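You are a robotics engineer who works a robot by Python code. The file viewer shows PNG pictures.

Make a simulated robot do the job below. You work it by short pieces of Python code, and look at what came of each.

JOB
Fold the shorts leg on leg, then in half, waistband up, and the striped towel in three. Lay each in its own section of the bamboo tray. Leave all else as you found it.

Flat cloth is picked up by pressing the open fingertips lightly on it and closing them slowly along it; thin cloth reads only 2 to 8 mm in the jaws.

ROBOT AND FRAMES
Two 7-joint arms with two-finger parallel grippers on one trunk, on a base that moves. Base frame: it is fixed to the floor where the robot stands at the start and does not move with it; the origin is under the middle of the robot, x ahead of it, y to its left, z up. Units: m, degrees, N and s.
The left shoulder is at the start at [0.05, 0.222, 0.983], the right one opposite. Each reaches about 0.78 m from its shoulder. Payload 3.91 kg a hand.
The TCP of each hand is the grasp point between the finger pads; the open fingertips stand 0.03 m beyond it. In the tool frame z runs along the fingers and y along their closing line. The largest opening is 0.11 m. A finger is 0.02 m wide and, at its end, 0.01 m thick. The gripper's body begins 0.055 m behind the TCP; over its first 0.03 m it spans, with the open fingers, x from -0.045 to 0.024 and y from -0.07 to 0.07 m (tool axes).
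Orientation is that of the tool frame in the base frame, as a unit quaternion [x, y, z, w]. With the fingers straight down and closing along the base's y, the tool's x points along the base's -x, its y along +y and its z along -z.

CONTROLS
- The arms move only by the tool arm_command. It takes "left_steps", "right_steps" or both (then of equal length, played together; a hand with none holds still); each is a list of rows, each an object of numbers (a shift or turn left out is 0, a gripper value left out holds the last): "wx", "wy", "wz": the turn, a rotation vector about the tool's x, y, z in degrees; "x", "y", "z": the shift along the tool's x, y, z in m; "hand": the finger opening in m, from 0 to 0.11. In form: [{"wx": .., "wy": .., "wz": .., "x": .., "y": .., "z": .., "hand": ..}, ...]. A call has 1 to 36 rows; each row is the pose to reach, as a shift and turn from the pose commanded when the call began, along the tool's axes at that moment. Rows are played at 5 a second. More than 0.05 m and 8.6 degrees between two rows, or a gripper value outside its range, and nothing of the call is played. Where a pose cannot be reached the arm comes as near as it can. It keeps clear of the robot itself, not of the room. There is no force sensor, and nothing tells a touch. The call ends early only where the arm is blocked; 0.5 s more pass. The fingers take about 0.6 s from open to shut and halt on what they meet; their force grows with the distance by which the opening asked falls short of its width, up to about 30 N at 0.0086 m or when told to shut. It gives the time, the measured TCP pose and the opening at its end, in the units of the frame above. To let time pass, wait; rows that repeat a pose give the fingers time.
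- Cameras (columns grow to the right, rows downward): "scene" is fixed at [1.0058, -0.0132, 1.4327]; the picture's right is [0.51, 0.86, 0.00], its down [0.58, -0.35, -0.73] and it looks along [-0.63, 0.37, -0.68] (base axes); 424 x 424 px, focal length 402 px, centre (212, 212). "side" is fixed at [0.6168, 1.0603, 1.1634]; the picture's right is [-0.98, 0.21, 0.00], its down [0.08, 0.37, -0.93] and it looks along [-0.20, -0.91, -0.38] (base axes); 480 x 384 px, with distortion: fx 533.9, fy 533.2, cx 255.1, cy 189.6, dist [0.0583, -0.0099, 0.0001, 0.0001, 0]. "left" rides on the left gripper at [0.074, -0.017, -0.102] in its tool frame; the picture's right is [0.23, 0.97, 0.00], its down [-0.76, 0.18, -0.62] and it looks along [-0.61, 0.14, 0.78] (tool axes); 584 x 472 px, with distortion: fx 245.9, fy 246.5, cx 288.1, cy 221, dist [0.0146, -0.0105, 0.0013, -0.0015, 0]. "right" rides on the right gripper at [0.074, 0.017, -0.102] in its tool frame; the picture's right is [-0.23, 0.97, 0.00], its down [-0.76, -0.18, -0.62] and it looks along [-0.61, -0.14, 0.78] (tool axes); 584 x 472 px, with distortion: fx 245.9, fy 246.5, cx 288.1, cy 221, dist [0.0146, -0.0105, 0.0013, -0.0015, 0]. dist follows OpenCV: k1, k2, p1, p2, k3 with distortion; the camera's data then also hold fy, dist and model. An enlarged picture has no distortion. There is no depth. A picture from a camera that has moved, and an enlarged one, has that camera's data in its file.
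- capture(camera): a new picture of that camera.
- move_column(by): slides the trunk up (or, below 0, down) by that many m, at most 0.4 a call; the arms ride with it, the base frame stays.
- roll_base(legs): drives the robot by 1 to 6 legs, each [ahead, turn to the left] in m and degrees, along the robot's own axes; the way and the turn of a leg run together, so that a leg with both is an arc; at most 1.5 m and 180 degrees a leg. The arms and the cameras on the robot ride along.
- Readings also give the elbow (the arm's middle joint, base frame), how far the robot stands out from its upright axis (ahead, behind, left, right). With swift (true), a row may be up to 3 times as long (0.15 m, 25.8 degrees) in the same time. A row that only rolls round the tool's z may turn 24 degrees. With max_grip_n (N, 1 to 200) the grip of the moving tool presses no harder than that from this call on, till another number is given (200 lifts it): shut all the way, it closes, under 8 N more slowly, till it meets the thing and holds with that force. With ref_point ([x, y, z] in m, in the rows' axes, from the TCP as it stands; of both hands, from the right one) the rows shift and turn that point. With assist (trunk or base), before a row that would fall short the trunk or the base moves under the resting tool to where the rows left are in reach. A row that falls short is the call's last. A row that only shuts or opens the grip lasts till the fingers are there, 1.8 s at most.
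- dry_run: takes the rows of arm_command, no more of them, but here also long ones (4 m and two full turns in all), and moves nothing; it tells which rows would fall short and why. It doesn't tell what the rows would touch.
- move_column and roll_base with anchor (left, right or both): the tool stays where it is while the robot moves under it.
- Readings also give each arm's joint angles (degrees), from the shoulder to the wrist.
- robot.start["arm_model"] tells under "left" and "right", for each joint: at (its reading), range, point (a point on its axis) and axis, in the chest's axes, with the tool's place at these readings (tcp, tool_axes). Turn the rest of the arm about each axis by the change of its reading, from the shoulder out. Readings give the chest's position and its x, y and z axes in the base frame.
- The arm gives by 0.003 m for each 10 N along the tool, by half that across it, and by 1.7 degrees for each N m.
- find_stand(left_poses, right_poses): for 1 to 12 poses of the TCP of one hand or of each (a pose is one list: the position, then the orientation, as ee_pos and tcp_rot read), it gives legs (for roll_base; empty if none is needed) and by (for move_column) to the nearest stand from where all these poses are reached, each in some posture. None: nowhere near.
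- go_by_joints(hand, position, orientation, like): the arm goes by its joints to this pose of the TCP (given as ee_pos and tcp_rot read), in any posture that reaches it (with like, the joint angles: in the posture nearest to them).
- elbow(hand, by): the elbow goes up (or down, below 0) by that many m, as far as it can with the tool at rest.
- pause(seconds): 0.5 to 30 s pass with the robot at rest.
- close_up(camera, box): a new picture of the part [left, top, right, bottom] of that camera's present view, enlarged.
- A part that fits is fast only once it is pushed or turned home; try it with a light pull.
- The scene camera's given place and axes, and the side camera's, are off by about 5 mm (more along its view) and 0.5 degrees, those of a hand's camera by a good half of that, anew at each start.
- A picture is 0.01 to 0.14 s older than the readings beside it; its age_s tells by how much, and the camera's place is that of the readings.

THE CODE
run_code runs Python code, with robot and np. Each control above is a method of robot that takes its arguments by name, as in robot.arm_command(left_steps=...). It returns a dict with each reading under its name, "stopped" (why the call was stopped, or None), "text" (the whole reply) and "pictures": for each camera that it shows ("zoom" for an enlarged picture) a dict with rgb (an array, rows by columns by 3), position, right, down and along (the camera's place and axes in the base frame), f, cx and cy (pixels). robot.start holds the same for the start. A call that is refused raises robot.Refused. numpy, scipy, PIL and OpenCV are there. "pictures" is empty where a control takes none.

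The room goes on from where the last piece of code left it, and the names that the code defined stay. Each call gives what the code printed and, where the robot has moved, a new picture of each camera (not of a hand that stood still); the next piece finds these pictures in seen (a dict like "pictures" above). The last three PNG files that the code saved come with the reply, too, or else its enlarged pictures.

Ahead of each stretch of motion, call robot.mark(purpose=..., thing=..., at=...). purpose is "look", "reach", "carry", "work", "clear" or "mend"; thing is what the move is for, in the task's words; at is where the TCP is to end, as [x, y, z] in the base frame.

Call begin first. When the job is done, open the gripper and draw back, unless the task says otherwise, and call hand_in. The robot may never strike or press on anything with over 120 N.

Request:
begin()

```text
The code runs in /workdir/runs/start0.
clock: 0.0
left_ee_pos: [0.2115, 0.2672, 1.0269]
left_tcp_rot: [0.0, 1.0, -0.001, 0.0]
left_finger_gap: 0.11
left_joint angles: [19.1, 124.0, 26.4, 129.0, 145.7, -99.6, 46.5]
left_elbow: [0.01, 0.4612, 1.1517]
right_ee_pos: [0.3387, 0.037, 1.0015]
right_tcp_rot: [0.0, 1.0, 0.001, -0.001]
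right_finger_gap: 0.1099
right_joint angles: [108.7, 5.1, -69.9, 90.3, -70.0, 110.4, -87.8]
right_elbow: [0.3277, -0.2303, 1.0832]
trunk travel left (down, up): [-0.225, 0.257]
robot x, y, heading: [0.0012, -0.0024, 0.1]
stands out: [0.398, 0.293, 0.538, 0.293]
chest position: [-0.0006, 0.0, 0.9825]
chest axes: [[1.0, 0.0, 0.0], [0.0, 1.0, 0.0], [0.0, 0.0, 1.0]]
at 0 s; pictures: scene, right, left, side
```

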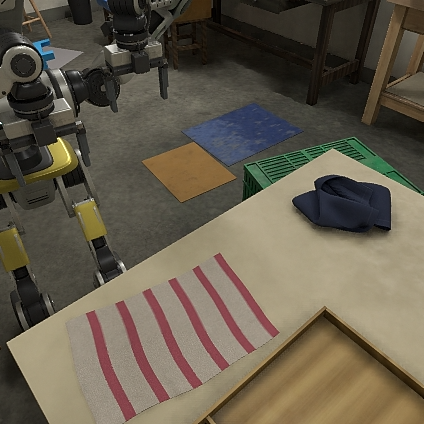

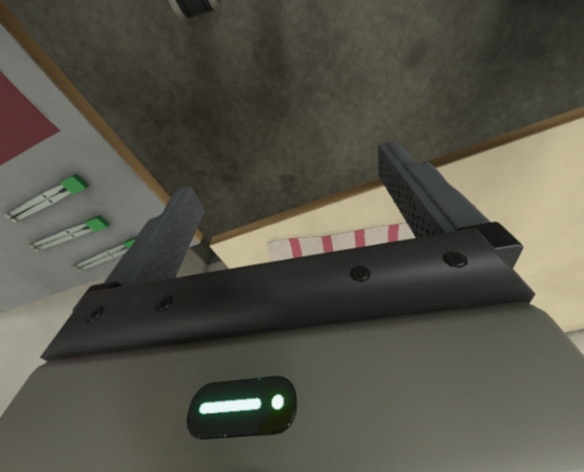

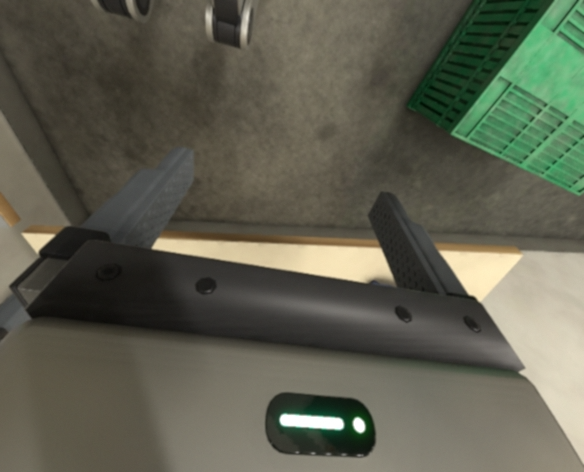

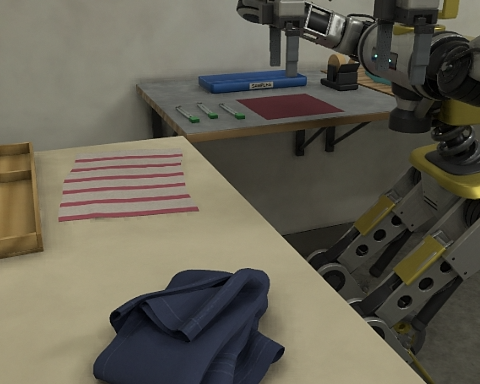

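```python
import json
print(robot.start.keys())
print(robot.start['text'])
print(json.dumps(robot.start['arm_model'])[:3000])
for c,p in robot.start['pictures'].items():
    print(c,{k:(v if k!='rgb' else v.shape) for k,v in p.items()})
r=robot.close_up(camera='scene',box=[270,150,410,290])
r=robot.close_up(camera='side',box=[80,224,300,384])
```

```text
dict_keys(['stopped', 'text', 'clock', 'left_ee_pos', 'left_tcp_rot', 'left_finger_gap', 'left_joint angles', 'left_elbow', 'right_ee_pos', 'right_tcp_rot', 'right_finger_gap', 'right_joint angles', 'right_elbow', 'trunk travel left (down, up)', 'robot x, y, heading', 'stands out', 'chest position', 'chest axes', 'pictures', 'arm_model'])
clock: 0.0
left_ee_pos: [0.2115, 0.2672, 1.0269]
left_tcp_rot: [0.0, 1.0, -0.001, 0.0]
left_finger_gap: 0.11
left_joint angles: [19.1, 124.0, 26.4, 129.0, 145.7, -99.6, 46.5]
left_elbow: [0.01, 0.4612, 1.1517]
right_ee_pos: [0.3387, 0.037, 1.0015]
right_tcp_rot: [0.0, 1.0, 0.001, -0.001]
right_finger_gap: 0.1099
right_joint angles: [108.7, 5.1, -69.9, 90.3, -70.0, 110.4, -87.8]
right_elbow: [0.3277, -0.2303, 1.0832]
trunk travel left (down, up): [-0.225, 0.257]
robot x, y, heading: [0.0012, -0.0024, 0.1]
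stands out: [0.398, 0.293, 0.538, 0.293]
chest position: [-0.0006, 0.0, 0.9825]
chest axes: [[1.0, 0.0, 0.0], [0.0, 1.0, 0.0], [0.0, 0.0, 1.0]]
{"left": {"at": [19.14, 123.97, 26.4, 129.03, 145.68, -99.58, 46.47], "range": [[-66.0, 170.0], [-23.0, 147.0], [-147.0, 147.0], [2.0, 144.0], [-164.0, 164.0], [-115.0, 115.0], [-172.0, 172.0]], "point": [[0.05, 0.1578, 0.0], [0.05, 0.2222, 0.0], [0.0336, 0.2963, 0.0471], [0.01, 0.4641, 0.17], [0.0788, 0.4079, 0.2016], [0.2118, 0.2678, 0.2341], [0.2117, 0.2678, 0.1791]], "axis": [[0.0, -1.0, 0.0], [0.9447, 0.0, 0.3279], [0.1832, -0.8293, -0.5279], [0.6636, 0.5005, -0.5559], [-0.6788, 0.7153, -0.1663], [-0.7254, -0.6883, 0.0], [0.0001, -0.0001, 1.0]], "slides": [false, false, false, false, false, false, false], "tcp": [0.2117, 0.2678, 0.0441], "tool_axes": [[-1.0, 0.0005, 0.0001], [0.0005, 1.0, 0.0001], [-0.0001, 0.0001, -1.0]]}, "right": {"at": [108.65, 5.12, -69.94, 90.28, -70.03, 110.44, -87.84], "range": [[-66.0, 170.0], [-23.0, 147.0], [-147.0, 147.0], [2.0, 144.0], [-164.0, 164.0], [-115.0, 115.0], [-172.0, 172.0]], "point": [[0.05, -0.1578, 0.0], [0.05, -0.2222, 0.0], [0.1343, -0.2302, 0.0284], [0.3302, -0.2301, 0.1018], [0.3459, -0.1455, 0.1405], [0.3391, 0.0378, 0.2091], [0.3391, 0.0378, 0.1541]], "axis": [[0.0, -1.0, 0.0], [0.3198, 0.0, -0.9475], [0.9437, -0.0892, 0.3186], [-0.3294, -0.3416, 0.8802], [-0.0349, 0.936, 0.3502], [-0.9993, -0.0371, -0.0004], [0.0003, 0.001, -1.0]], "slides": [false, false, false, false, false, false, false], "tcp": [0.3391, 0.038, 0.0191], "tool_axes": [[-1.0, 0.0005, -0.0003], [0.0005, 1.0, 0.001], [0.0003, 0.001, -1.0]]}}
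scene {'position': array([ 1.0058, -0.0132,  1.4327]), 'right': array([0.51  , 0.8602, 0.    ]), 'down': array([ 0.5849, -0.3468, -0.7333]), 'along': array([-0.6307,  0.374 , -0.6799]), 'f': 401.9, 'cx': 212.0, 'cy': 212.0, 'age_s': 0.028, 'rgb': (424, 424, 3)}
right {'position': array([0.2648, 0.0563, 1.1058]), 'right': array([0.2286, 0.9735, 0.0024]), 'down': array([ 0.7601, -0.18  ,  0.6244]), 'along': array([ 0.6082, -0.1409, -0.7811]), 'f': 245.9, 'cx': 288.1, 'cy': 221.0, 'fy': 246.5, 'dist': array([ 0.0146, -0.0105,  0.0013, -0.0015,  0.    ]), 'model': 'radial', 'age_s': 0.031, 'rgb': (472, 584, 3)}
left {'position': array([0.1377, 0.2516, 1.1287]), 'right': array([-0.2264,  0.9741, -0.001 ]), 'down': array([0.7612, 0.1775, 0.6237]), 'along': array([ 0.6077,  0.1404, -0.7816]), 'f': 245.9, 'cx': 288.1, 'cy': 221.0, 'fy': 246.5, 'dist': array([ 0.0146, -0.0105,  0.0013, -0.0015,  0.    ]), 'model': 'radial', 'age_s': 0.044, 'rgb': (472, 584, 3)}
side {'position': array([0.6168, 1.0603, 1.1634]), 'right': array([-0.9766,  0.215 ,  0.    ]), 'down': array([ 0.0807,  0.3669, -0.9268]), 'along': array([-0.1992, -0.9051, -0.3756]), 'f': 533.9, 'cx': 255.1, 'cy': 189.6, 'fy': 533.2, 'dist': array([ 0.0583, -0.0099,  0.0001,  0.0001,  0.    ]), 'model': 'radial', 'age_s': 0.046, 'rgb': (384, 480, 3)}
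at 0 s; pictures: 002_zoom.png, 003_zoom.png
```

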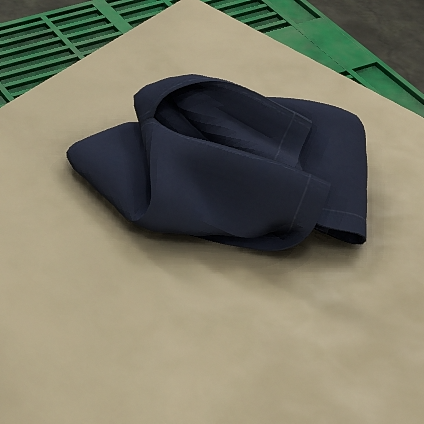

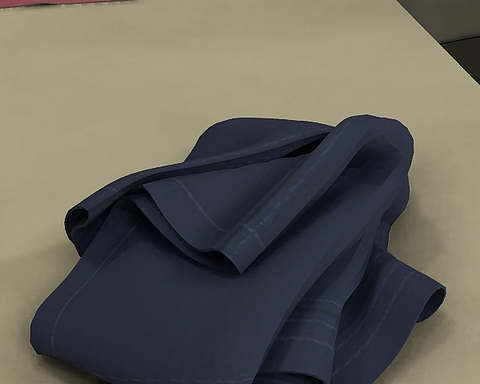

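```python
import cv2
from PIL import Image
from scipy.spatial.transform import Rotation as Rot, Slerp
def ray(p,u,v):
    f=p['f'];fy=p.get('fy',f)
    if 'dist' in p and p['dist'] is not None:
        K=np.array([[f,0,p['cx']],[0,fy,p['cy']],[0,0,1.]])
        x,y=cv2.undistortPoints(np.array([[[u,v]]],float),K,np.array(p['dist'],float))[0,0]
    else: x,y=(u-p['cx'])/f,(v-p['cy'])/fy
    d=np.array(p['along'])+x*np.array(p['right'])+y*np.array(p['down'])
    return np.array(p['position']),d/np.linalg.norm(d)
def onz(p,u,v,z):
    o,d=ray(p,u,v);return o+d*(z-o[2])/d[2]
def tri(*obs):
    A=np.zeros((3,3));b=np.zeros(3);rs=[]
    for p,u,v in obs:
        o,d=ray(p,u,v);M=np.eye(3)-np.outer(d,d);A+=M;b+=M@o;rs.append((o,M))
    X=np.linalg.solve(A,b)
    return X,[round(float(np.linalg.norm(M@(X-o))),4) for o,M in rs]
def proj(p,X):
    X=np.atleast_2d(X)-np.array(p['position'])
    x=X@np.array(p['right']);y=X@np.array(p['down']);z=X@np.array(p['along'])
    x=x/z;y=y/z
    if 'dist' in p and p['dist'] is not None:
        k1,k2,p1,p2,k3=p['dist'];r2=x*x+y*y;k=1+k1*r2+k2*r2*r2+k3*r2**3
        x,y=x*k+2*p1*x*y+p2*(r2+2*x*x),y*k+p1*(r2+2*y*y)+2*p2*x*y
    return np.stack([p['f']*x+p['cx'],p.get('fy',p['f'])*y+p['cy']],-1)
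def save(img,name,s=1):
    im=Image.fromarray(np.asarray(img).astype(np.uint8))
    if s!=1: im=im.resize((int(im.width*s),int(im.height*s)),Image.BICUBIC)
    im.save(name)
def zoom(cam,box):
    return robot.close_up(camera=cam,box=box)['pictures']['zoom']
np.set_printoptions(precision=4,suppress=True)
S0=robot.start['pictures']
z1=zoom('scene',[50,220,300,424]); z2=zoom('side',[0,110,230,294]); z3=zoom('scene',[200,280,424,424])
for z in (z1,z2,z3): print({k:(v if k!='rgb' else v.shape) for k,v in z.items()})
save(z1['rgb'],'a.png',2);save(z2['rgb'],'b.png',2);save(z3['rgb'],'c.png',2)
```

```text
{'position': array([ 1.0058, -0.0132,  1.4327]), 'right': array([0.51  , 0.8602, 0.    ]), 'down': array([ 0.5849, -0.3468, -0.7333]), 'along': array([-0.6307,  0.374 , -0.6799]), 'f': 681.5, 'cx': 274.8, 'cy': 64.4, 'age_s': 0.028, 'rgb': (424, 424, 3)}
{'position': array([0.6168, 1.0603, 1.1634]), 'right': array([-0.9766,  0.215 ,  0.    ]), 'down': array([ 0.0807,  0.3669, -0.9268]), 'along': array([-0.1992, -0.9051, -0.3756]), 'f': 1115.3, 'cx': 527.6, 'cy': 166.1, 'age_s': 0.046, 'rgb': (384, 480, 3)}
{'position': array([ 1.0058, -0.0132,  1.4327]), 'right': array([0.51  , 0.8602, 0.    ]), 'down': array([ 0.5849, -0.3468, -0.7333]), 'along': array([-0.6307,  0.374 , -0.6799]), 'f': 760.6, 'cx': 22.7, 'cy': 22.7, 'age_s': 0.028, 'rgb': (424, 424, 3)}
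at 0 s; pictures: a.png, b.png, c.png
```

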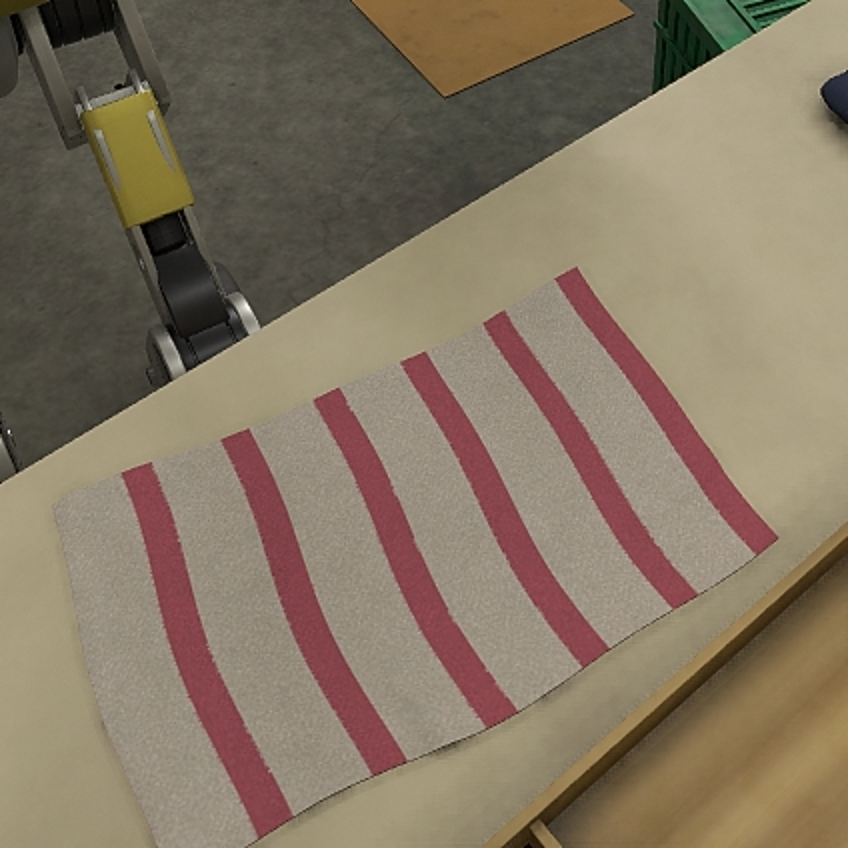

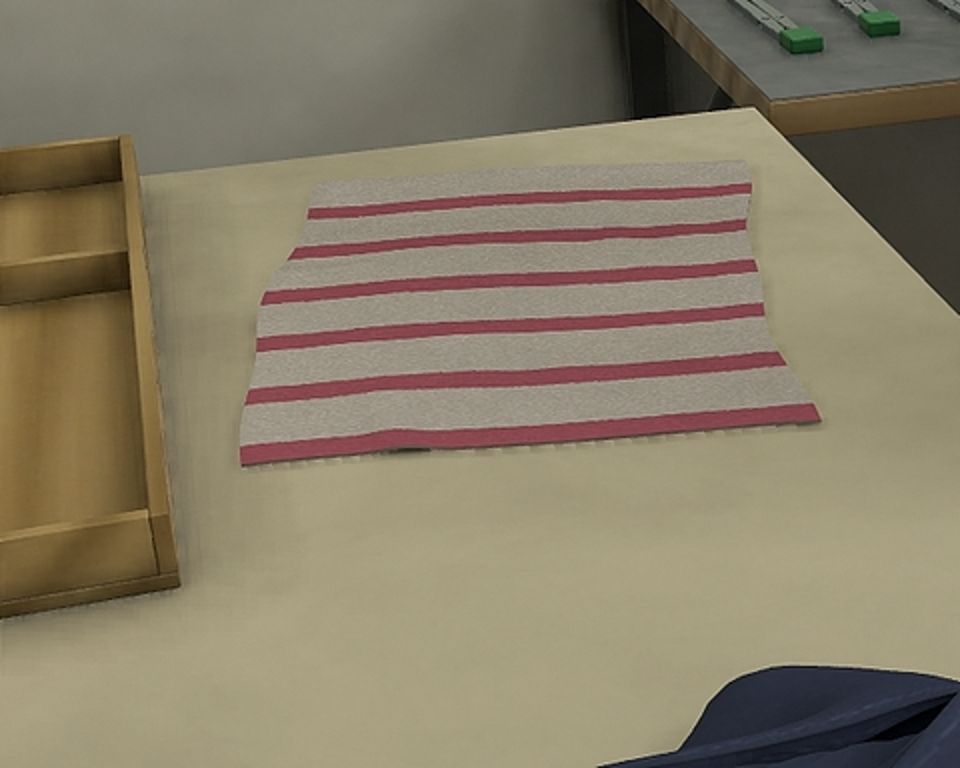

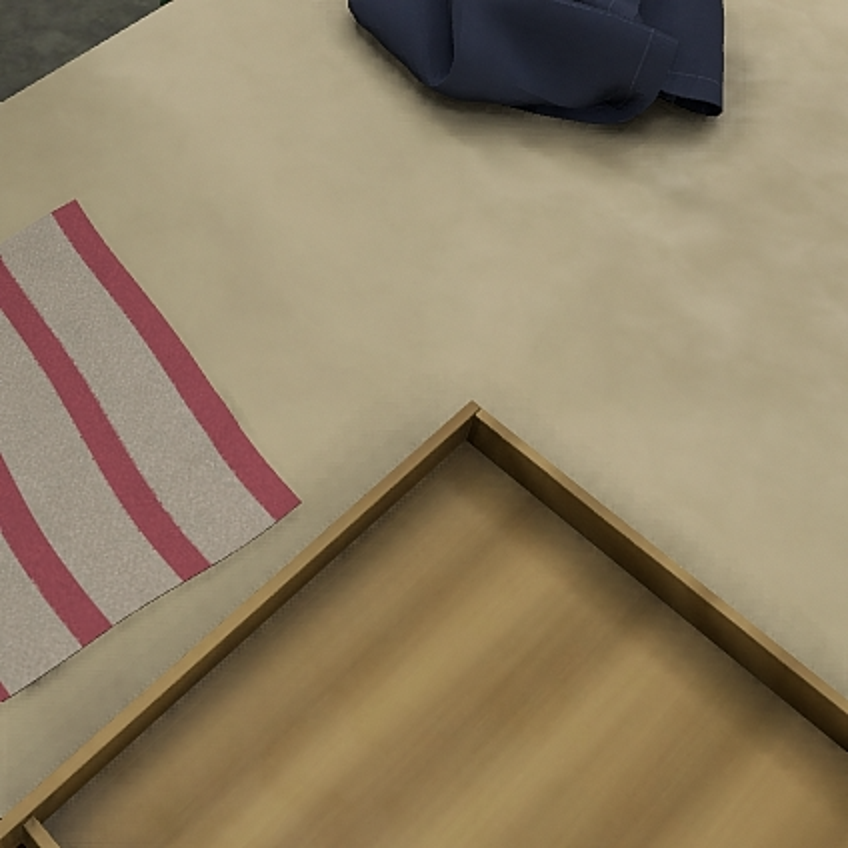

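```python
for a,b in [((577,267),(820,421)),((778,538),(241,464)),((54,503),(745,160)),((152,462),(752,194)),((292,817),(307,220))]:
    print(tri((z1,a[0]/2,a[1]/2),(z2,b[0]/2,b[1]/2)))
print('table corner',tri((S0['scene'],6.5,342.5),(z2,756/2,107/2)))
print('tray corner top',tri((z3,473/2,401/2),(z2,168/2,514/2)))
print('tray divider top',tri((z3,30/2,820/2),(z2,128/2,253/2)))
def topview(p,z,xr=(0.3,1.2),yr=(-0.6,0.9),res=0.0015):
    xs=np.arange(xr[1],xr[0],-res);ys=np.arange(yr[1],yr[0],-res)
    X,Y=np.meshgrid(xs,ys,indexing='ij')
    P=np.stack([X.ravel(),Y.ravel(),np.full(X.size,z)],1)
    uv=proj(p,P).astype(np.float32)
    fr=((P-p['position'])@p['along'])<=0.02
    uv[fr]=-10
    im=cv2.remap(p['rgb'],uv[:,0].reshape(X.shape),uv[:,1].reshape(X.shape),cv2.INTER_CUBIC).copy()
    im=np.ascontiguousarray(im)
    ov=im.copy()
    for x in np.arange(np.ceil(xr[0]*10)/10,xr[1],0.1):
        r=int(round((xr[1]-x)/res));cv2.line(ov,(0,r),(im.shape[1],r),(0,255,255),1);cv2.putText(im,f'{x:.1f}',(2,r-2),0,0.45,(255,255,0),1);cv2.putText(ov,f'{x:.1f}',(2,r-2),0,0.45,(255,255,0),1)
    for y in np.arange(np.ceil(yr[0]*10)/10,yr[1],0.1):
        c=int(round((yr[1]-y)/res));cv2.line(ov,(c,0),(c,im.shape[0]),(0,255,255),1);cv2.putText(im,f'{y:.1f}',(c+2,12),0,0.45,(255,255,0),1);cv2.putText(ov,f'{y:.1f}',(c+2,12),0,0.45,(255,255,0),1)
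    return cv2.addWeighted(im,0.75,ov,0.25,0)
```

```text
(array([0.5394, 0.2811, 0.8099]), [0.0025, 0.0025])
(array([0.7499, 0.2728, 0.8109]), [0.0005, 0.0005])
(array([ 0.5407, -0.0377,  0.8142]), [0.0041, 0.0041])
(array([0.5418, 0.014 , 0.813 ]), [0.004, 0.004])
(array([0.7499, 0.0078, 0.8148]), [0.0018, 0.0018])
table corner (array([ 0.5265, -0.1347,  0.8132]), [0.0047, 0.0047])
tray corner top (array([0.7595, 0.362 , 0.8354]), [0.0003, 0.0003])
tray divider top (array([0.8131, 0.0938, 0.8344]), [0.0007, 0.0007])
at 0 s; pictures: none, as the robot has not moved
```

```python
save(topview(S0['scene'],0.81,xr=(0.2,1.1),yr=(-0.3,1.0),res=0.0013),'a.png')
save(topview(S0['side'],0.81,xr=(0.2,1.1),yr=(-0.3,1.0),res=0.0013),'b.png')
save(np.hstack([S0['right']['rgb'],S0['left']['rgb']]),'c.png',1.5)
```

```text
at 0 s; pictures: a.png, b.png, c.png
```

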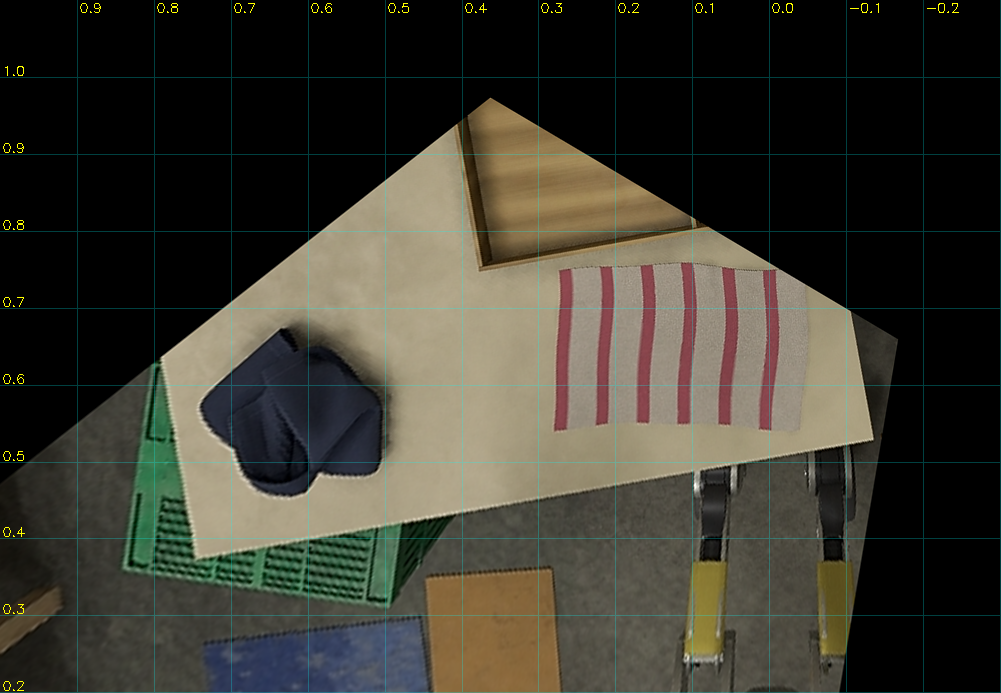

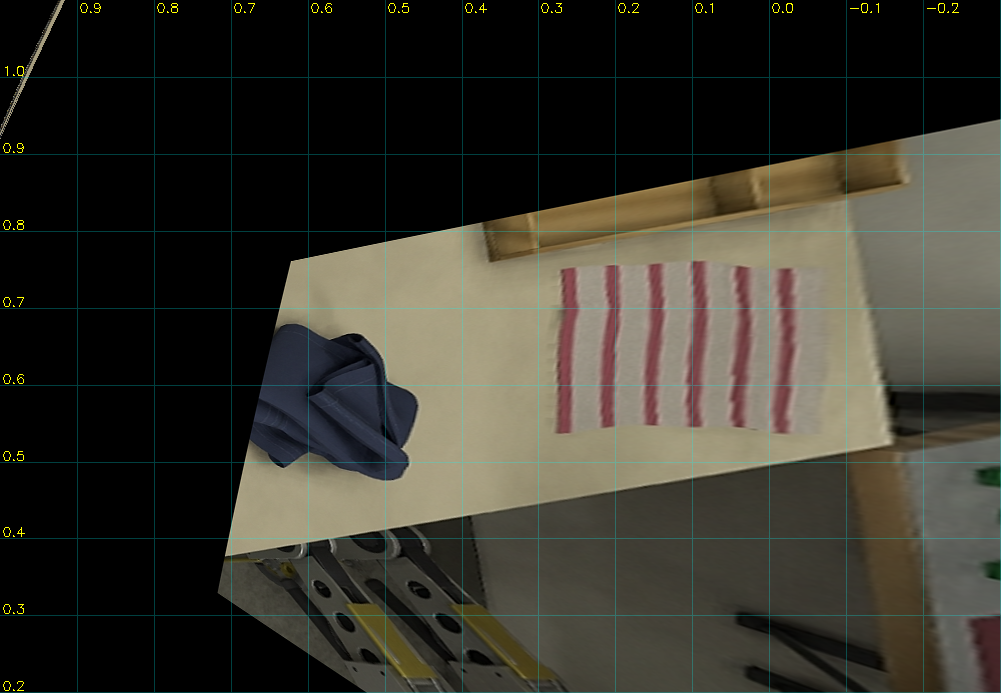

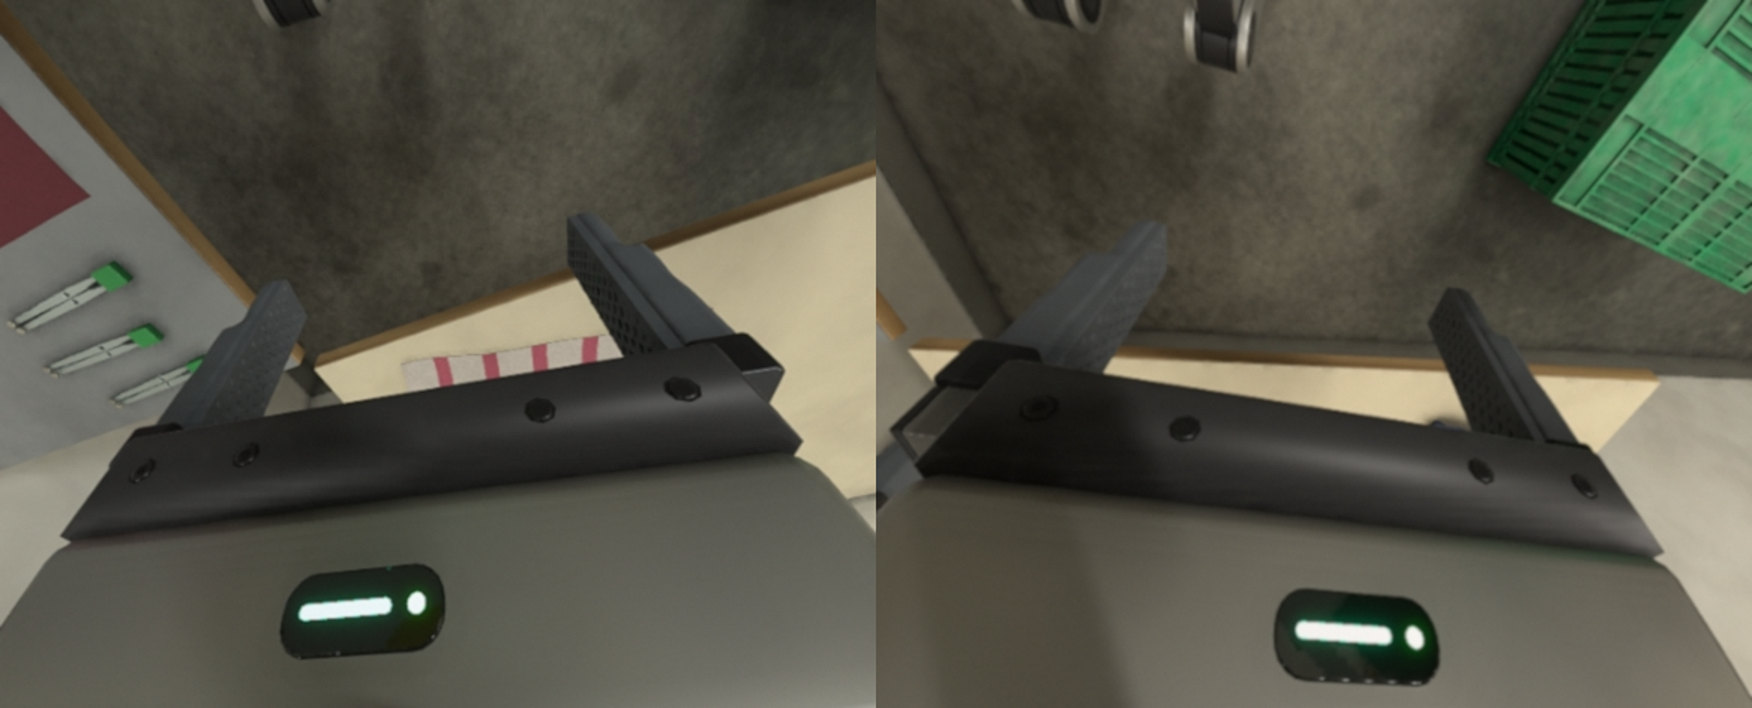

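```python
def bright(im,g=0.55):
    return (255*(np.asarray(im)/255.)**g).astype(np.uint8)
def boost(im,hi=130):
    return np.clip(np.asarray(im).astype(float)*255/hi,0,255).astype(np.uint8)
zs=zoom('scene',[286,150,398,262]); zd=zoom('side',[88,224,288,384]); zd2=zoom('side',[180,296,290,384])
save(boost(zs['rgb'],110),'a.png',2.4);save(boost(zd['rgb'],120),'b.png',2.4);save(boost(zd2['rgb'],120),'c.png',2)
```

```text
at 0 s; pictures: a.png, b.png, c.png
```

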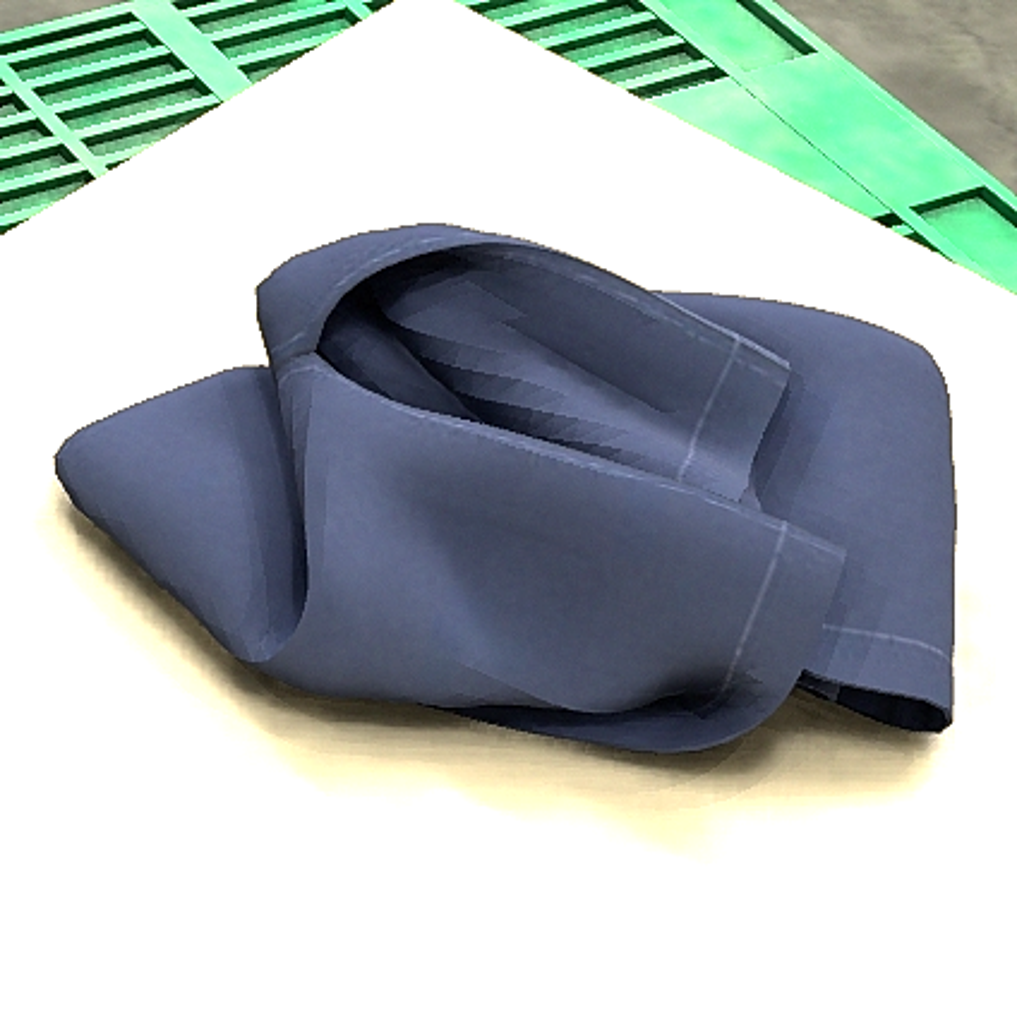

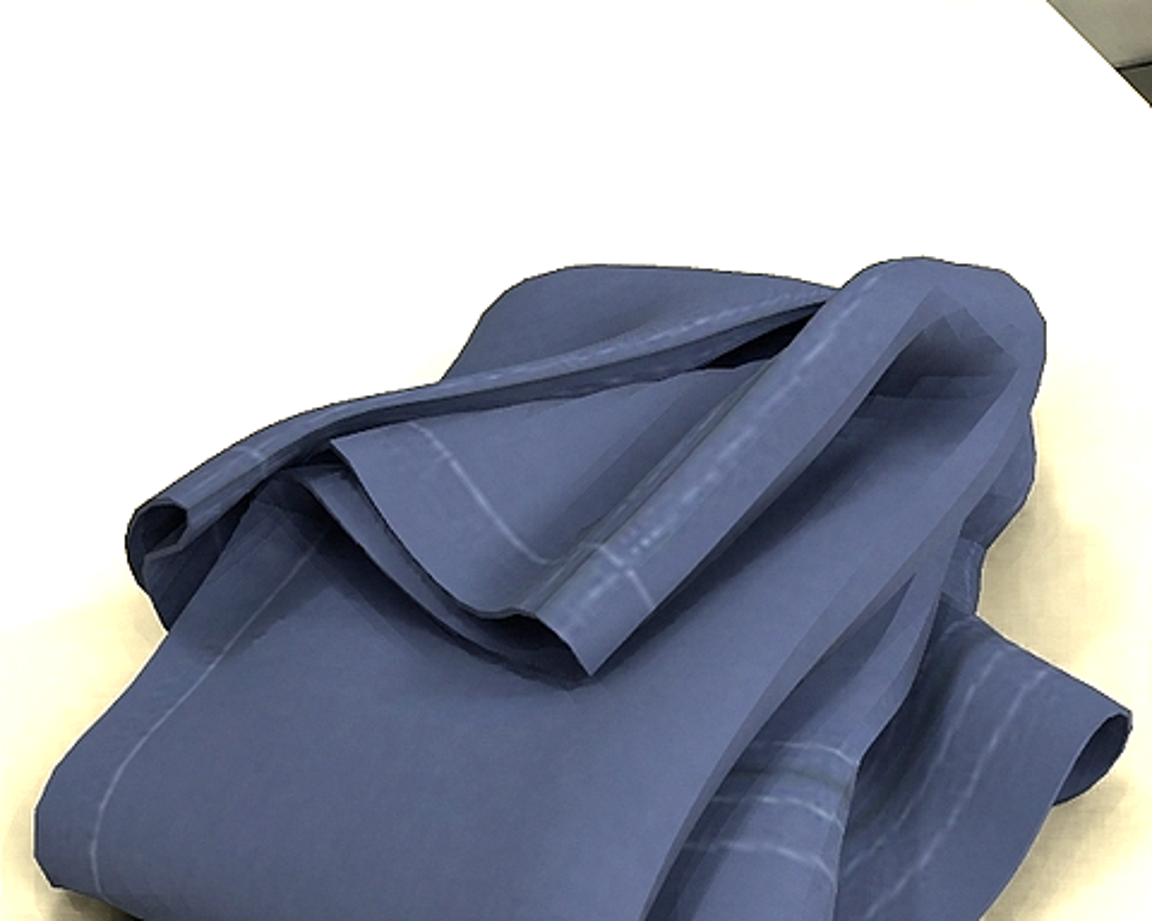

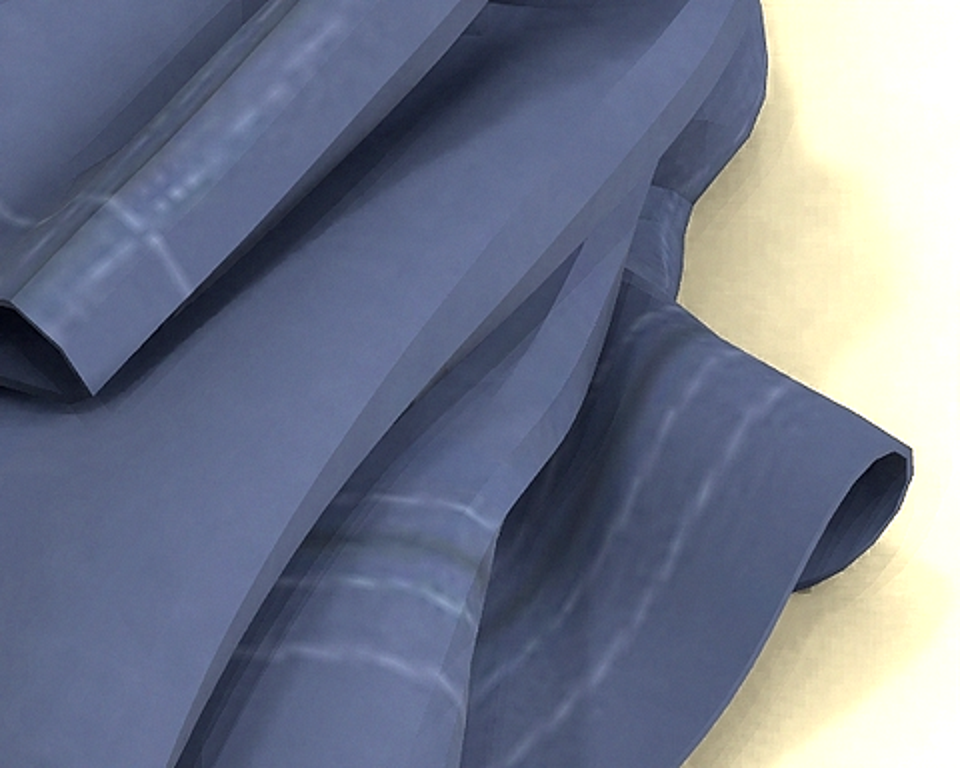

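```python
k=2.4
for n,a,b in [('hemA',(790,365),(530,615)),('hemB',(845,550),(180,498)),('stitchA',(737,338),(600,548)),('stitchB',(785,522),(255,447)),('low',(950,725),(40,850))]:
    print(n,tri((zs,a[0]/k,a[1]/k),(zd,b[0]/k,b[1]/k)))
print('waist corner',onz(zd,1130/k,715/k,0.83),onz(zd,1060/k,800/k,0.812))
print('crate top corner',tri((S0['scene'],243,166),(S0['left'],452,133)))
print('crate floor',onz(S0['left'],410,106,0))
for n,uv in [('wheel',(230,45)),('wheel2',(120,15))]: print(n,onz(S0['left'],*uv,0.05))
for uv in [(30,325),(110,280)]: print(onz(S0['scene'],*uv,0.05))
T0=np.array([0.526,-0.135]);
for uv in [(6.5,342.5),(333,149),(423,195)]: print(onz(S0['scene'],*uv,0.811))
z=zoom('scene',[0,0,330,330]);save(bright(z['rgb'],0.7),'a.png',2)
z=zoom('side',[240,0,480,384]);save(bright(z['rgb'],0.7),'b.png',2)
z=zoom('left',[300,0,584,260]);save(bright(z['rgb'],0.7),'c.png',1.5)
```

```text
hemA (array([0.5958, 0.6476, 0.859 ]), [0.0006, 0.0006])
hemB (array([0.6507, 0.6057, 0.8607]), [0.0003, 0.0003])
stitchA (array([0.5842, 0.6392, 0.8635]), [0.0001, 0.0001])
stitchB (array([0.6383, 0.5979, 0.8637]), [0.0, 0.0])
low (array([0.6772, 0.6311, 0.8131]), [0.0003, 0.0003])
waist corner [0.4994 0.6572 0.83  ] [0.5105 0.6542 0.812 ]
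crate top corner (array([0.2151, 0.5585, 0.7137]), [0.0058, 0.0058])
crate floor [0.2856 0.82   0.    ]
wheel [0.2423 0.0628 0.05  ]
wheel2 [ 0.2422 -0.3038  0.05  ]
[-0.0822 -0.1896  0.05  ]
[-0.1313  0.1536  0.05  ]
[ 0.5307 -0.134   0.811 ]
[0.3798 0.7432 0.811 ]
[0.6344 0.7919 0.811 ]
at 0 s; pictures: a.png, b.png, c.png
```

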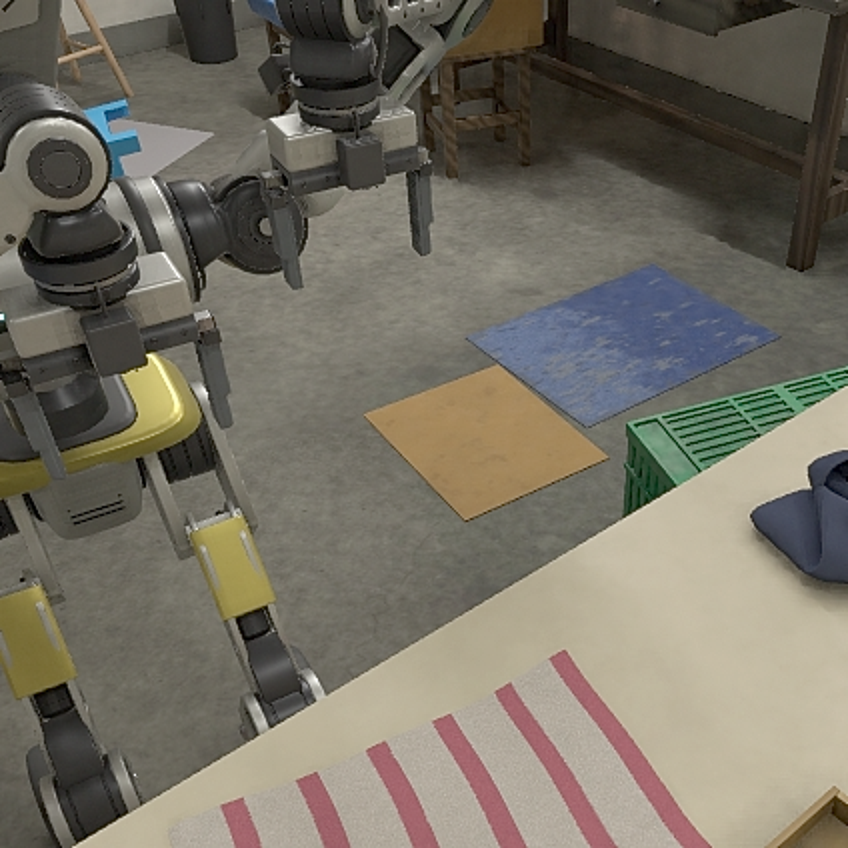

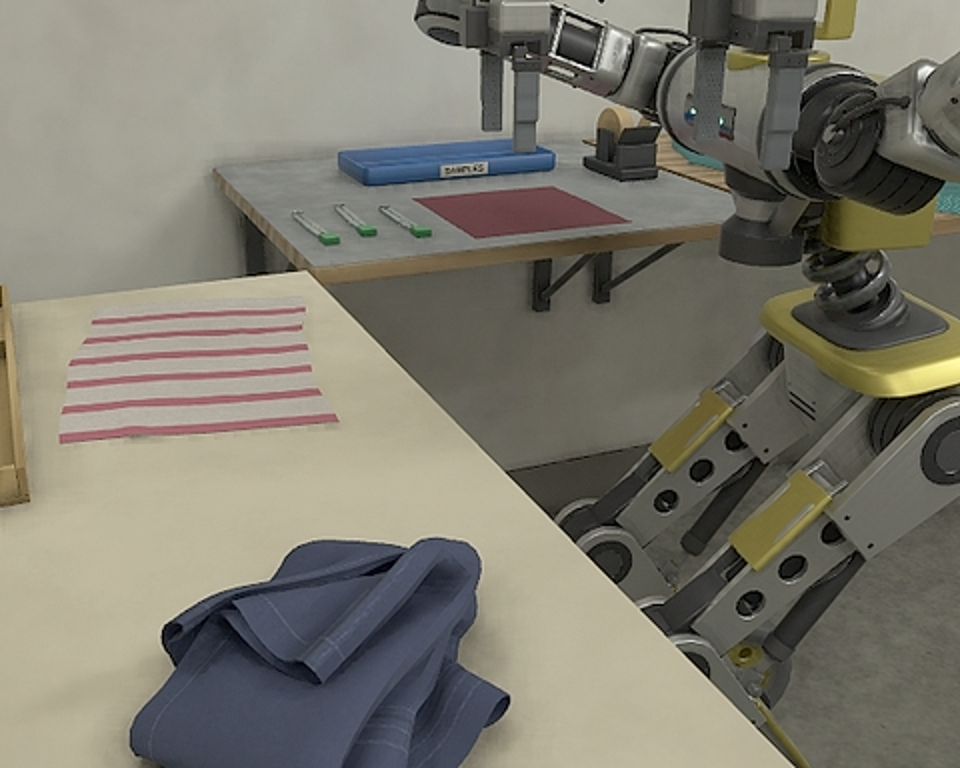

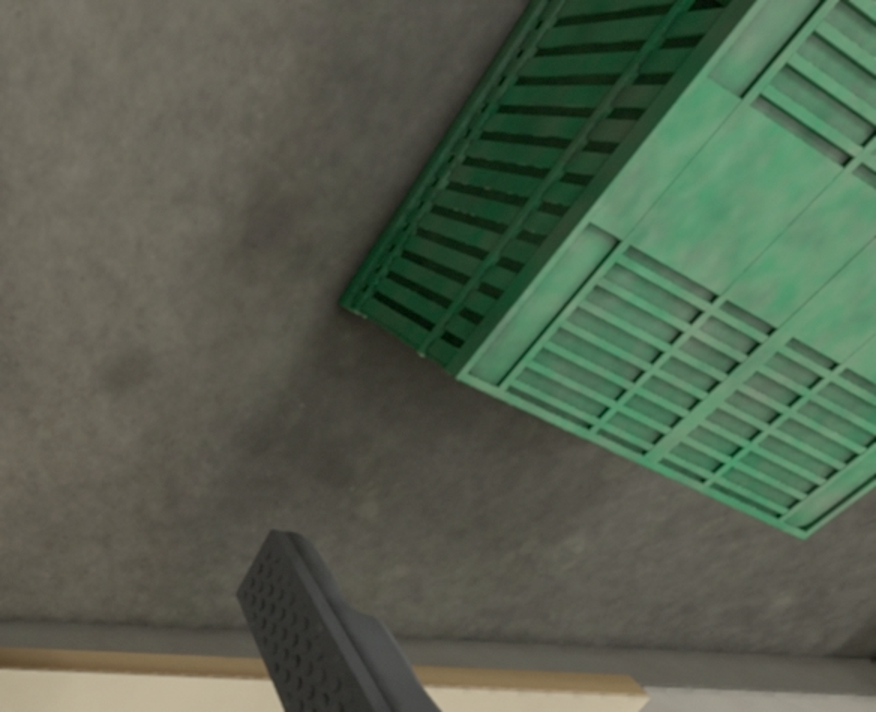

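```python
T0=np.array([0.5307,-0.134,0]);TH=np.radians(9.76)
EU=np.array([np.cos(TH),np.sin(TH),0]);EV=np.array([-np.sin(TH),np.cos(TH),0]);EZ=np.array([0,0,1.])
RT=np.stack([EU,EV,EZ],1)
ZT=0.811
def W(u,v,z): return T0+u*EU+v*EV+z*EZ
def U(P): return (np.asarray(P)-T0)@RT
L=S0['left'];Sc=S0['scene'];Sd=S0['side'];Rr=S0['right']
for uv in [(300,219),(400,221),(570,238)]: print('wall foot',U(onz(L,*uv,0)))
o,d=ray(L,452,133);t=(0.82-o[1])/d[1];print('crate top',o+t*d);zc=(o+t*d)[2]
print('crate',[onz(Sc,*uv,zc) for uv in [(243,166),(355,137)]],onz(L,560,186,zc))
print('mats',[onz(Sc,*uv,0) for uv in [(142,161),(193,142),(237,178),(182,202),(182,131),(228,166),(304,131)]])
print('left knee',tri((Sc,110,272),(L,230,25)),tri((Sc,110,272),(Sd,240+690/4,130*0+96*0+ (665/4)+96)))
print('shelf',tri((Rr,58,130),(Sd,264,119)))
AM=robot.start['arm_model']
def fk(h,q):
    m=AM[h];R=np.eye(3);t=np.zeros(3);pts=[]
    for i in range(7):
        a=np.array(m['axis'][i]);p=np.array(m['point'][i])
        pts.append(R@p+t)
        Ri=Rot.from_rotvec(a/np.linalg.norm(a)*np.radians(q[i]-m['at'][i])).as_matrix()
        t=R@(p-Ri@p)+t;R=R@Ri
    return R@np.array(m['tcp'])+t,R@np.array(m['tool_axes']).T,pts
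print(fk('left',AM['left']['at'])[:2])
print('robot',U([0,0,0]))
for n,P in dict(c1=[0.4994,0.6572,0.83],tray=[0.7595,0.362,0.8354],div=[0.8131,0.0938,0.8344],t1=[0.5394,0.2811,0.81],t2=[0.7499,0.2728,0.81],t3=[0.5407,-0.0377,0.81]).items(): print(n,U(P))
print('tray right end',U(onz(z2,128/2,136/2,0.835)),U(onz(z2,128/2,253/2,0.835)))
print('tray left wall seen to',U(onz(Sc,423,389,0.835)))
```

```text
wall foot [0.5583 0.5662 0.    ]
wall foot [0.5382 1.1529 0.    ]
wall foot [0.6053 2.2566 0.    ]
crate top [0.2827 0.82   0.3417]
crate [array([-0.1993,  0.8656,  0.3417]), array([-0.116 ,  1.483 ,  0.3417])] [0.3604 1.3303 0.3417]
mats [array([-0.932 ,  0.6415,  0.    ]), array([-0.9575,  1.0084,  0.    ]), array([-0.4978,  1.0461,  0.    ]), array([-0.4738,  0.6763,  0.    ]), array([-1.1123,  1.0091,  0.    ]), array([-0.6225,  1.0636,  0.    ]), array([-0.6954,  1.7122,  0.    ])]
left knee (array([0.1663, 0.1228, 0.4443]), [0.0064, 0.0064]) (array([0.1168, 0.1179, 0.5162]), [0.0821, 0.0821])
shelf (array([ 0.304 , -0.2271,  0.8173]), [0.0068, 0.0068])
(array([0.2117, 0.2678, 0.0441]), array([[-1.    ,  0.0005, -0.0001],
       [ 0.0005,  1.    ,  0.0001],
       [ 0.0001,  0.0001, -1.    ]]))
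robot [-0.5003  0.222   0.    ]
c1 [0.1033 0.7851 0.83  ]
tray [0.3096 0.45   0.8354]
div [0.3169 0.1766 0.8344]
t1 [0.0789 0.4076 0.81  ]
t2 [0.285  0.3638 0.81  ]
t3 [0.0262 0.0932 0.81  ]
tray right end [ 0.3127 -0.0053  0.835 ] [0.3162 0.1778 0.835 ]
tray left wall seen to [0.4948 0.4444 0.835 ]
at 0 s; pictures: none, as the robot has not moved
```

```python
from scipy.optimize import least_squares
from scipy.interpolate import PchipInterpolator
def ori(yaw=0,tilt=0,roll=0):
    # table frame. yaw: about vertical; tilt: fingers lean 'ahead' (tool -x); roll: fingers lean towards tool +y
    R=RT@Rot.from_euler('z',yaw,degrees=True).as_matrix()@np.diag([-1.,1,-1])
    return R@Rot.from_euler('y',-tilt,degrees=True).as_matrix()@Rot.from_euler('x',-roll,degrees=True).as_matrix()
def lean(R,az,ang):
    # lean the fingers by ang towards table azimuth az
    d=np.cos(np.radians(az))*EU+np.sin(np.radians(az))*EV
    return Rot.from_rotvec(np.cross(-EZ,d)*np.radians(ang)).as_matrix()@R
print(RT.T@ori(0,30)[:,2],RT.T@ori(0,0,30)[:,2],RT.T@lean(ori(),90,30)[:,2])
def ik(h,P,R,stand,q0=None,n=6):
    u,v,hd,zc=stand
    Rc=RT@Rot.from_euler('z',hd,degrees=True).as_matrix();c=W(u,v,zc)
    p=Rc.T@(P-c);Rt=Rc.T@R
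    lo,hi=np.array(AM[h]['range']).T
    def f(q):
        a,b,_=fk(h,q);return np.r_[(a-p)*100,Rot.from_matrix(b@Rt.T).as_rotvec()*20]
    rng=np.random.default_rng(0);best=None
    for i in range(n):
        s=np.clip(q0 if (i==0 and q0 is not None) else (np.array([70,50,-50,70,0,0,0])+rng.normal(0,40,7)),lo+3,hi-3)
        r=least_squares(f,s,bounds=(lo+2,hi-2),max_nfev=40)
        if best is None or r.cost<best.cost: best=r
        if r.cost<1e-3:break
    return round(float(np.sqrt(2*best.cost)),2),best.x.round()
CM={};ST={}
def upd(r,sync=()):
    ST.update({k:v for k,v in r.items() if k not in('pictures','text')})
    for h in sync:
        CM[h]=[np.array(ST[h+'_ee_pos'],float),Rot.from_quat(ST[h+'_tcp_rot']).as_matrix(),CM[h][2] if h in CM else 0.11]
upd(robot.start,('left','right'))
def show():
    for h in('left','right'):
        R=RT.T@Rot.from_quat(ST[h+'_tcp_rot']).as_matrix()
        print(h,'uvz',U(ST[h+'_ee_pos']),'err',(np.array(ST[h+'_ee_pos'])-CM[h][0])@RT,'z',R[:,2].round(2),'y',R[:,1].round(2),'gap',ST[h+'_finger_gap'],'q',ST[h+'_joint angles'],'elb',U(ST[h+'_elbow']).round(2))
    print('t',ST['clock'],'chest',U(ST['chest position']),'hd',ST['robot x, y, heading'][2]-9.76,'stopped',ST['stopped'])
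def plan(wp,v=0.04,w=7.0,n=None,ease=True,start=None):
    # wp: {hand:[(P,R,gap),...]} with equally many way points; smooth through them
    hs=list(wp);K=len(wp[hs[0]]);tr={}
    for h in hs:
        cur=list((start or CM)[h]);l=[cur]
        for a in wp[h]:
            a=list(a)+[None]*(3-len(a));cur=[cur[i] if a[i] is None else a[i] for i in range(3)];l.append(cur)
        tr[h]=l
    seg=np.array([max(max(np.linalg.norm(tr[h][i+1][0]-tr[h][i][0])/v,np.degrees(Rot.from_matrix(tr[h][i].__getitem__(1).T@tr[h][i+1][1]).magnitude())/w,0.3) for h in hs) for i in range(K)])
    t=np.r_[0,np.cumsum(seg)]
    N=n or int(np.ceil(t[-1]*(1.2 if ease else 1)))
    while True:
        s=np.arange(1,N+1)/N
        if ease: s=s-0.55*np.sin(2*np.pi*s)/(2*np.pi)*0.6
        ts=np.clip(s*t[-1],0,t[-1]);out={};ok=True
        for h in hs:
            Pp=PchipInterpolator(t,np.array([U(a[0]) for a in tr[h]]))(ts)@RT.T+T0
            Rs=Slerp(t,Rot.from_matrix([a[1] for a in tr[h]]))(ts).as_matrix()
            g=np.interp(ts,t,[a[2] for a in tr[h]])
            out[h]=[[Pp[i],Rs[i],float(g[i])] for i in range(N)]
            pr=tr[h][0]
            for a in out[h]:
                if np.linalg.norm(a[0]-pr[0])>0.049 or np.degrees(Rot.from_matrix(pr[1].T@a[1]).magnitude())>8.4: ok=False
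                pr=a
        if ok: return out
        N+=1
def rows(h,l):
    P0,R0,_=CM[h];o=[]
    for P,R,g in l:
        d=R0.T@(P-P0);w=Rot.from_matrix(R0.T@R).as_rotvec(degrees=True)
        o.append(dict(x=float(d[0]),y=float(d[1]),z=float(d[2]),wx=float(w[0]),wy=float(w[1]),wz=float(w[2]),hand=float(np.clip(g,0,0.11))))
    return o
def dry(pl):
    N=len(next(iter(pl.values())));idx=np.unique(np.linspace(0,N-1,min(N,36)).round().astype(int))
    r=robot.dry_run(**{h+'_steps':rows(h,[l[i] for i in idx]) for h,l in pl.items()});print(N,'rows:',r['text'][:900]);return r
def play(pl,**kw):
    N=len(next(iter(pl.values())))
    for i in range(0,N,36):
        r=robot.arm_command(**{h+'_steps':rows(h,l[i:i+36]) for h,l in pl.items()},**kw)
        for h,l in pl.items(): CM[h]=list(l[i:i+36][-1])
        upd(r)
        bad=[h for h in pl if np.linalg.norm(np.array(ST[h+'_ee_pos'])-CM[h][0])>0.012]
        if r['stopped'] or bad:
            print('!!',r['text'][:1200]);upd(r,list(pl));show();raise RuntimeError('stopped')
    return r
def cat(*pls):
    return {h:sum([p[h] for p in pls],[]) for h in pls[0]}
def end(pl): return {**CM,**{h:l[-1] for h,l in pl.items()}}
def mark(p,t,P): robot.mark(purpose=p,thing=t,at=[float(x) for x in P])
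print(U(onz(zd,965/k,920/k,0.825)),U(onz(zd,1130/k,715/k,0.83)),U(onz(zd,975/k,615/k,0.83)))
for st in [(-0.24,0.60,0,1.03)]:
  for h,p,R in [('left',(0.1,0.785,0.84),ori()),('left',(0.4,0.85,0.84),ori(0,25)),('right',(0.4,0.48,0.84),ori(0,25)),('right',(0.4,0.65,0.84),ori(0,25)),('right',(0.43,0.31,0.85),ori(-20,35)),('left',(0.1,0.5,0.84),ori(0,0)),('left',(0.15,0.75,1.3),ori(0,70))]:
    print(h,p,ik(h,W(*p),R,st))
```

```text
[ 0.5   -0.    -0.866] [ 0.     0.5   -0.866] [ 0.     0.5   -0.866]
[0.1447 0.8139 0.825 ] [0.1033 0.785  0.83  ] [0.1169 0.7505 0.83  ]
left (0.1, 0.785, 0.84) (0.05, array([  58.,   48.,  -53.,  128.,   80., -111.,   71.]))
left (0.4, 0.85, 0.84) (0.0, array([ 85.,  36., -84.,  67.,  72., -70.,  33.]))
right (0.4, 0.48, 0.84) (0.0, array([ 87.,  20., -88.,  63.,  70., -71.,  46.]))
right (0.4, 0.65, 0.84) (0.0, array([ 83., -15., -71.,  28.,  52., -75.,  43.]))
right (0.43, 0.31, 0.85) (0.0, array([ 77.,  33., -70.,  63.,  48., -73.,  50.]))
left (0.1, 0.5, 0.84) (0.0, array([  77.,   -4.,  -78.,   93.,   77., -104.,   94.]))
left (0.15, 0.75, 1.3) (0.0, array([ 128.,   35.,  -57.,  107.,   68., -109.,   61.]))
at 0 s; pictures: none, as the robot has not moved
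```

```python
for z in (0.75,0.8): print(z,[onz(Rr,*uv,z) for uv in [(0,20),(100,130),(196,232)]],[onz(Sd,*uv,z) for uv in [(185,133),(300,122),(390,112)]])
print(tri((Rr,75,185),(Sd,240,114)),tri((Rr,97,223),(Sd,214,115)),tri((Rr,58,130),(Sd,344,110)),tri((Rr,58,130),(Sd,267,119)))
tgt=W(-0.24,0.60,0);print(tgt,np.degrees(np.arctan2(tgt[1],tgt[0])),np.linalg.norm(tgt))
```

```text
0.75 [array([ 0.1846, -0.2566,  0.75  ]), array([ 0.3193, -0.2296,  0.75  ]), array([ 0.5273, -0.1853,  0.75  ])] [array([ 0.498 , -0.3886,  0.75  ]), array([ 0.1503, -0.434 ,  0.75  ]), array([-0.165 , -0.4884,  0.75  ])]
0.8 [array([ 0.1959, -0.2127,  0.8   ]), array([ 0.3117, -0.1894,  0.8   ]), array([ 0.4904, -0.1513,  0.8   ])] [array([ 0.5123, -0.2134,  0.8   ]), array([ 0.2067, -0.2533,  0.8   ]), array([-0.0704, -0.3011,  0.8   ])]
(array([ 0.3644, -0.2495,  0.8283]), [0.0043, 0.0043]) (array([ 0.4283, -0.2724,  0.823 ]), [0.0043, 0.0043]) (array([ 0.2294, -0.0598,  0.9186]), [0.0705, 0.0705]) (array([ 0.3006, -0.2224,  0.8197]), [0.0033, 0.0033])
[0.1925 0.4166 0.    ] 65.20563124976775 0.458936051034007
at 0 s; pictures: none, as the robot has not moved
```

```python
mark('reach','shorts',W(0.10,0.785,0.95))
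r=robot.roll_base(legs=[[0.12*np.radians(100),100],[0.138,0],[0.12*np.radians(90.24),-90.24]])
print(r['text']);upd(r,('left','right'));show()
```

```text
clock: 9.4
left_ee_pos: [0.3397, 0.7192, 1.0267]
left_tcp_rot: [-0.096, 0.995, 0.0, 0.0]
left_finger_gap: 0.11
left_joint angles: [19.2, 123.9, 26.4, 129.0, 145.7, -99.7, 46.4]
left_elbow: [0.1035, 0.8761, 1.1526]
right_ee_pos: [0.5074, 0.5179, 1.003]
right_tcp_rot: [-0.097, 0.995, 0.001, 0.0]
right_finger_gap: 0.1099
right_joint angles: [108.6, 5.0, -70.0, 90.2, -70.1, 110.4, -87.9]
right_elbow: [0.5491, 0.2542, 1.0846]
trunk travel left (down, up): [-0.225, 0.257]
robot x, y, heading: [0.1841, 0.4151, 10.9]
stands out: [0.398, 0.293, 0.538, 0.293]
chest position: [0.1824, 0.4161, 0.9833]
chest axes: [[0.9816, 0.191, 0.0002], [-0.191, 0.9816, -0.0001], [-0.0003, 0.0, 1.0]]
cut short: leg 1
left uvz [-0.0436  0.8732  1.0267] err [0. 0. 0.] z [ 0.  0. -1.] y [-0.02  1.    0.  ] gap 0.11 q [19.2, 123.9, 26.4, 129.0, 145.7, -99.7, 46.4] elb [-0.25  1.07  1.15]
right uvz [0.0875 0.6464 1.003 ] err [0. 0. 0.] z [ 0.  0. -1.] y [-0.02  1.    0.  ] gap 0.1099 q [108.6, 5.0, -70.0, 90.2, -70.1, 110.4, -87.9] elb [0.08 0.38 1.08]
t 9.4 chest [-0.25    0.6012  0.9833] hd 1.1400000000000006 stopped None
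at 9 s; pictures: scene, right, left, side
```

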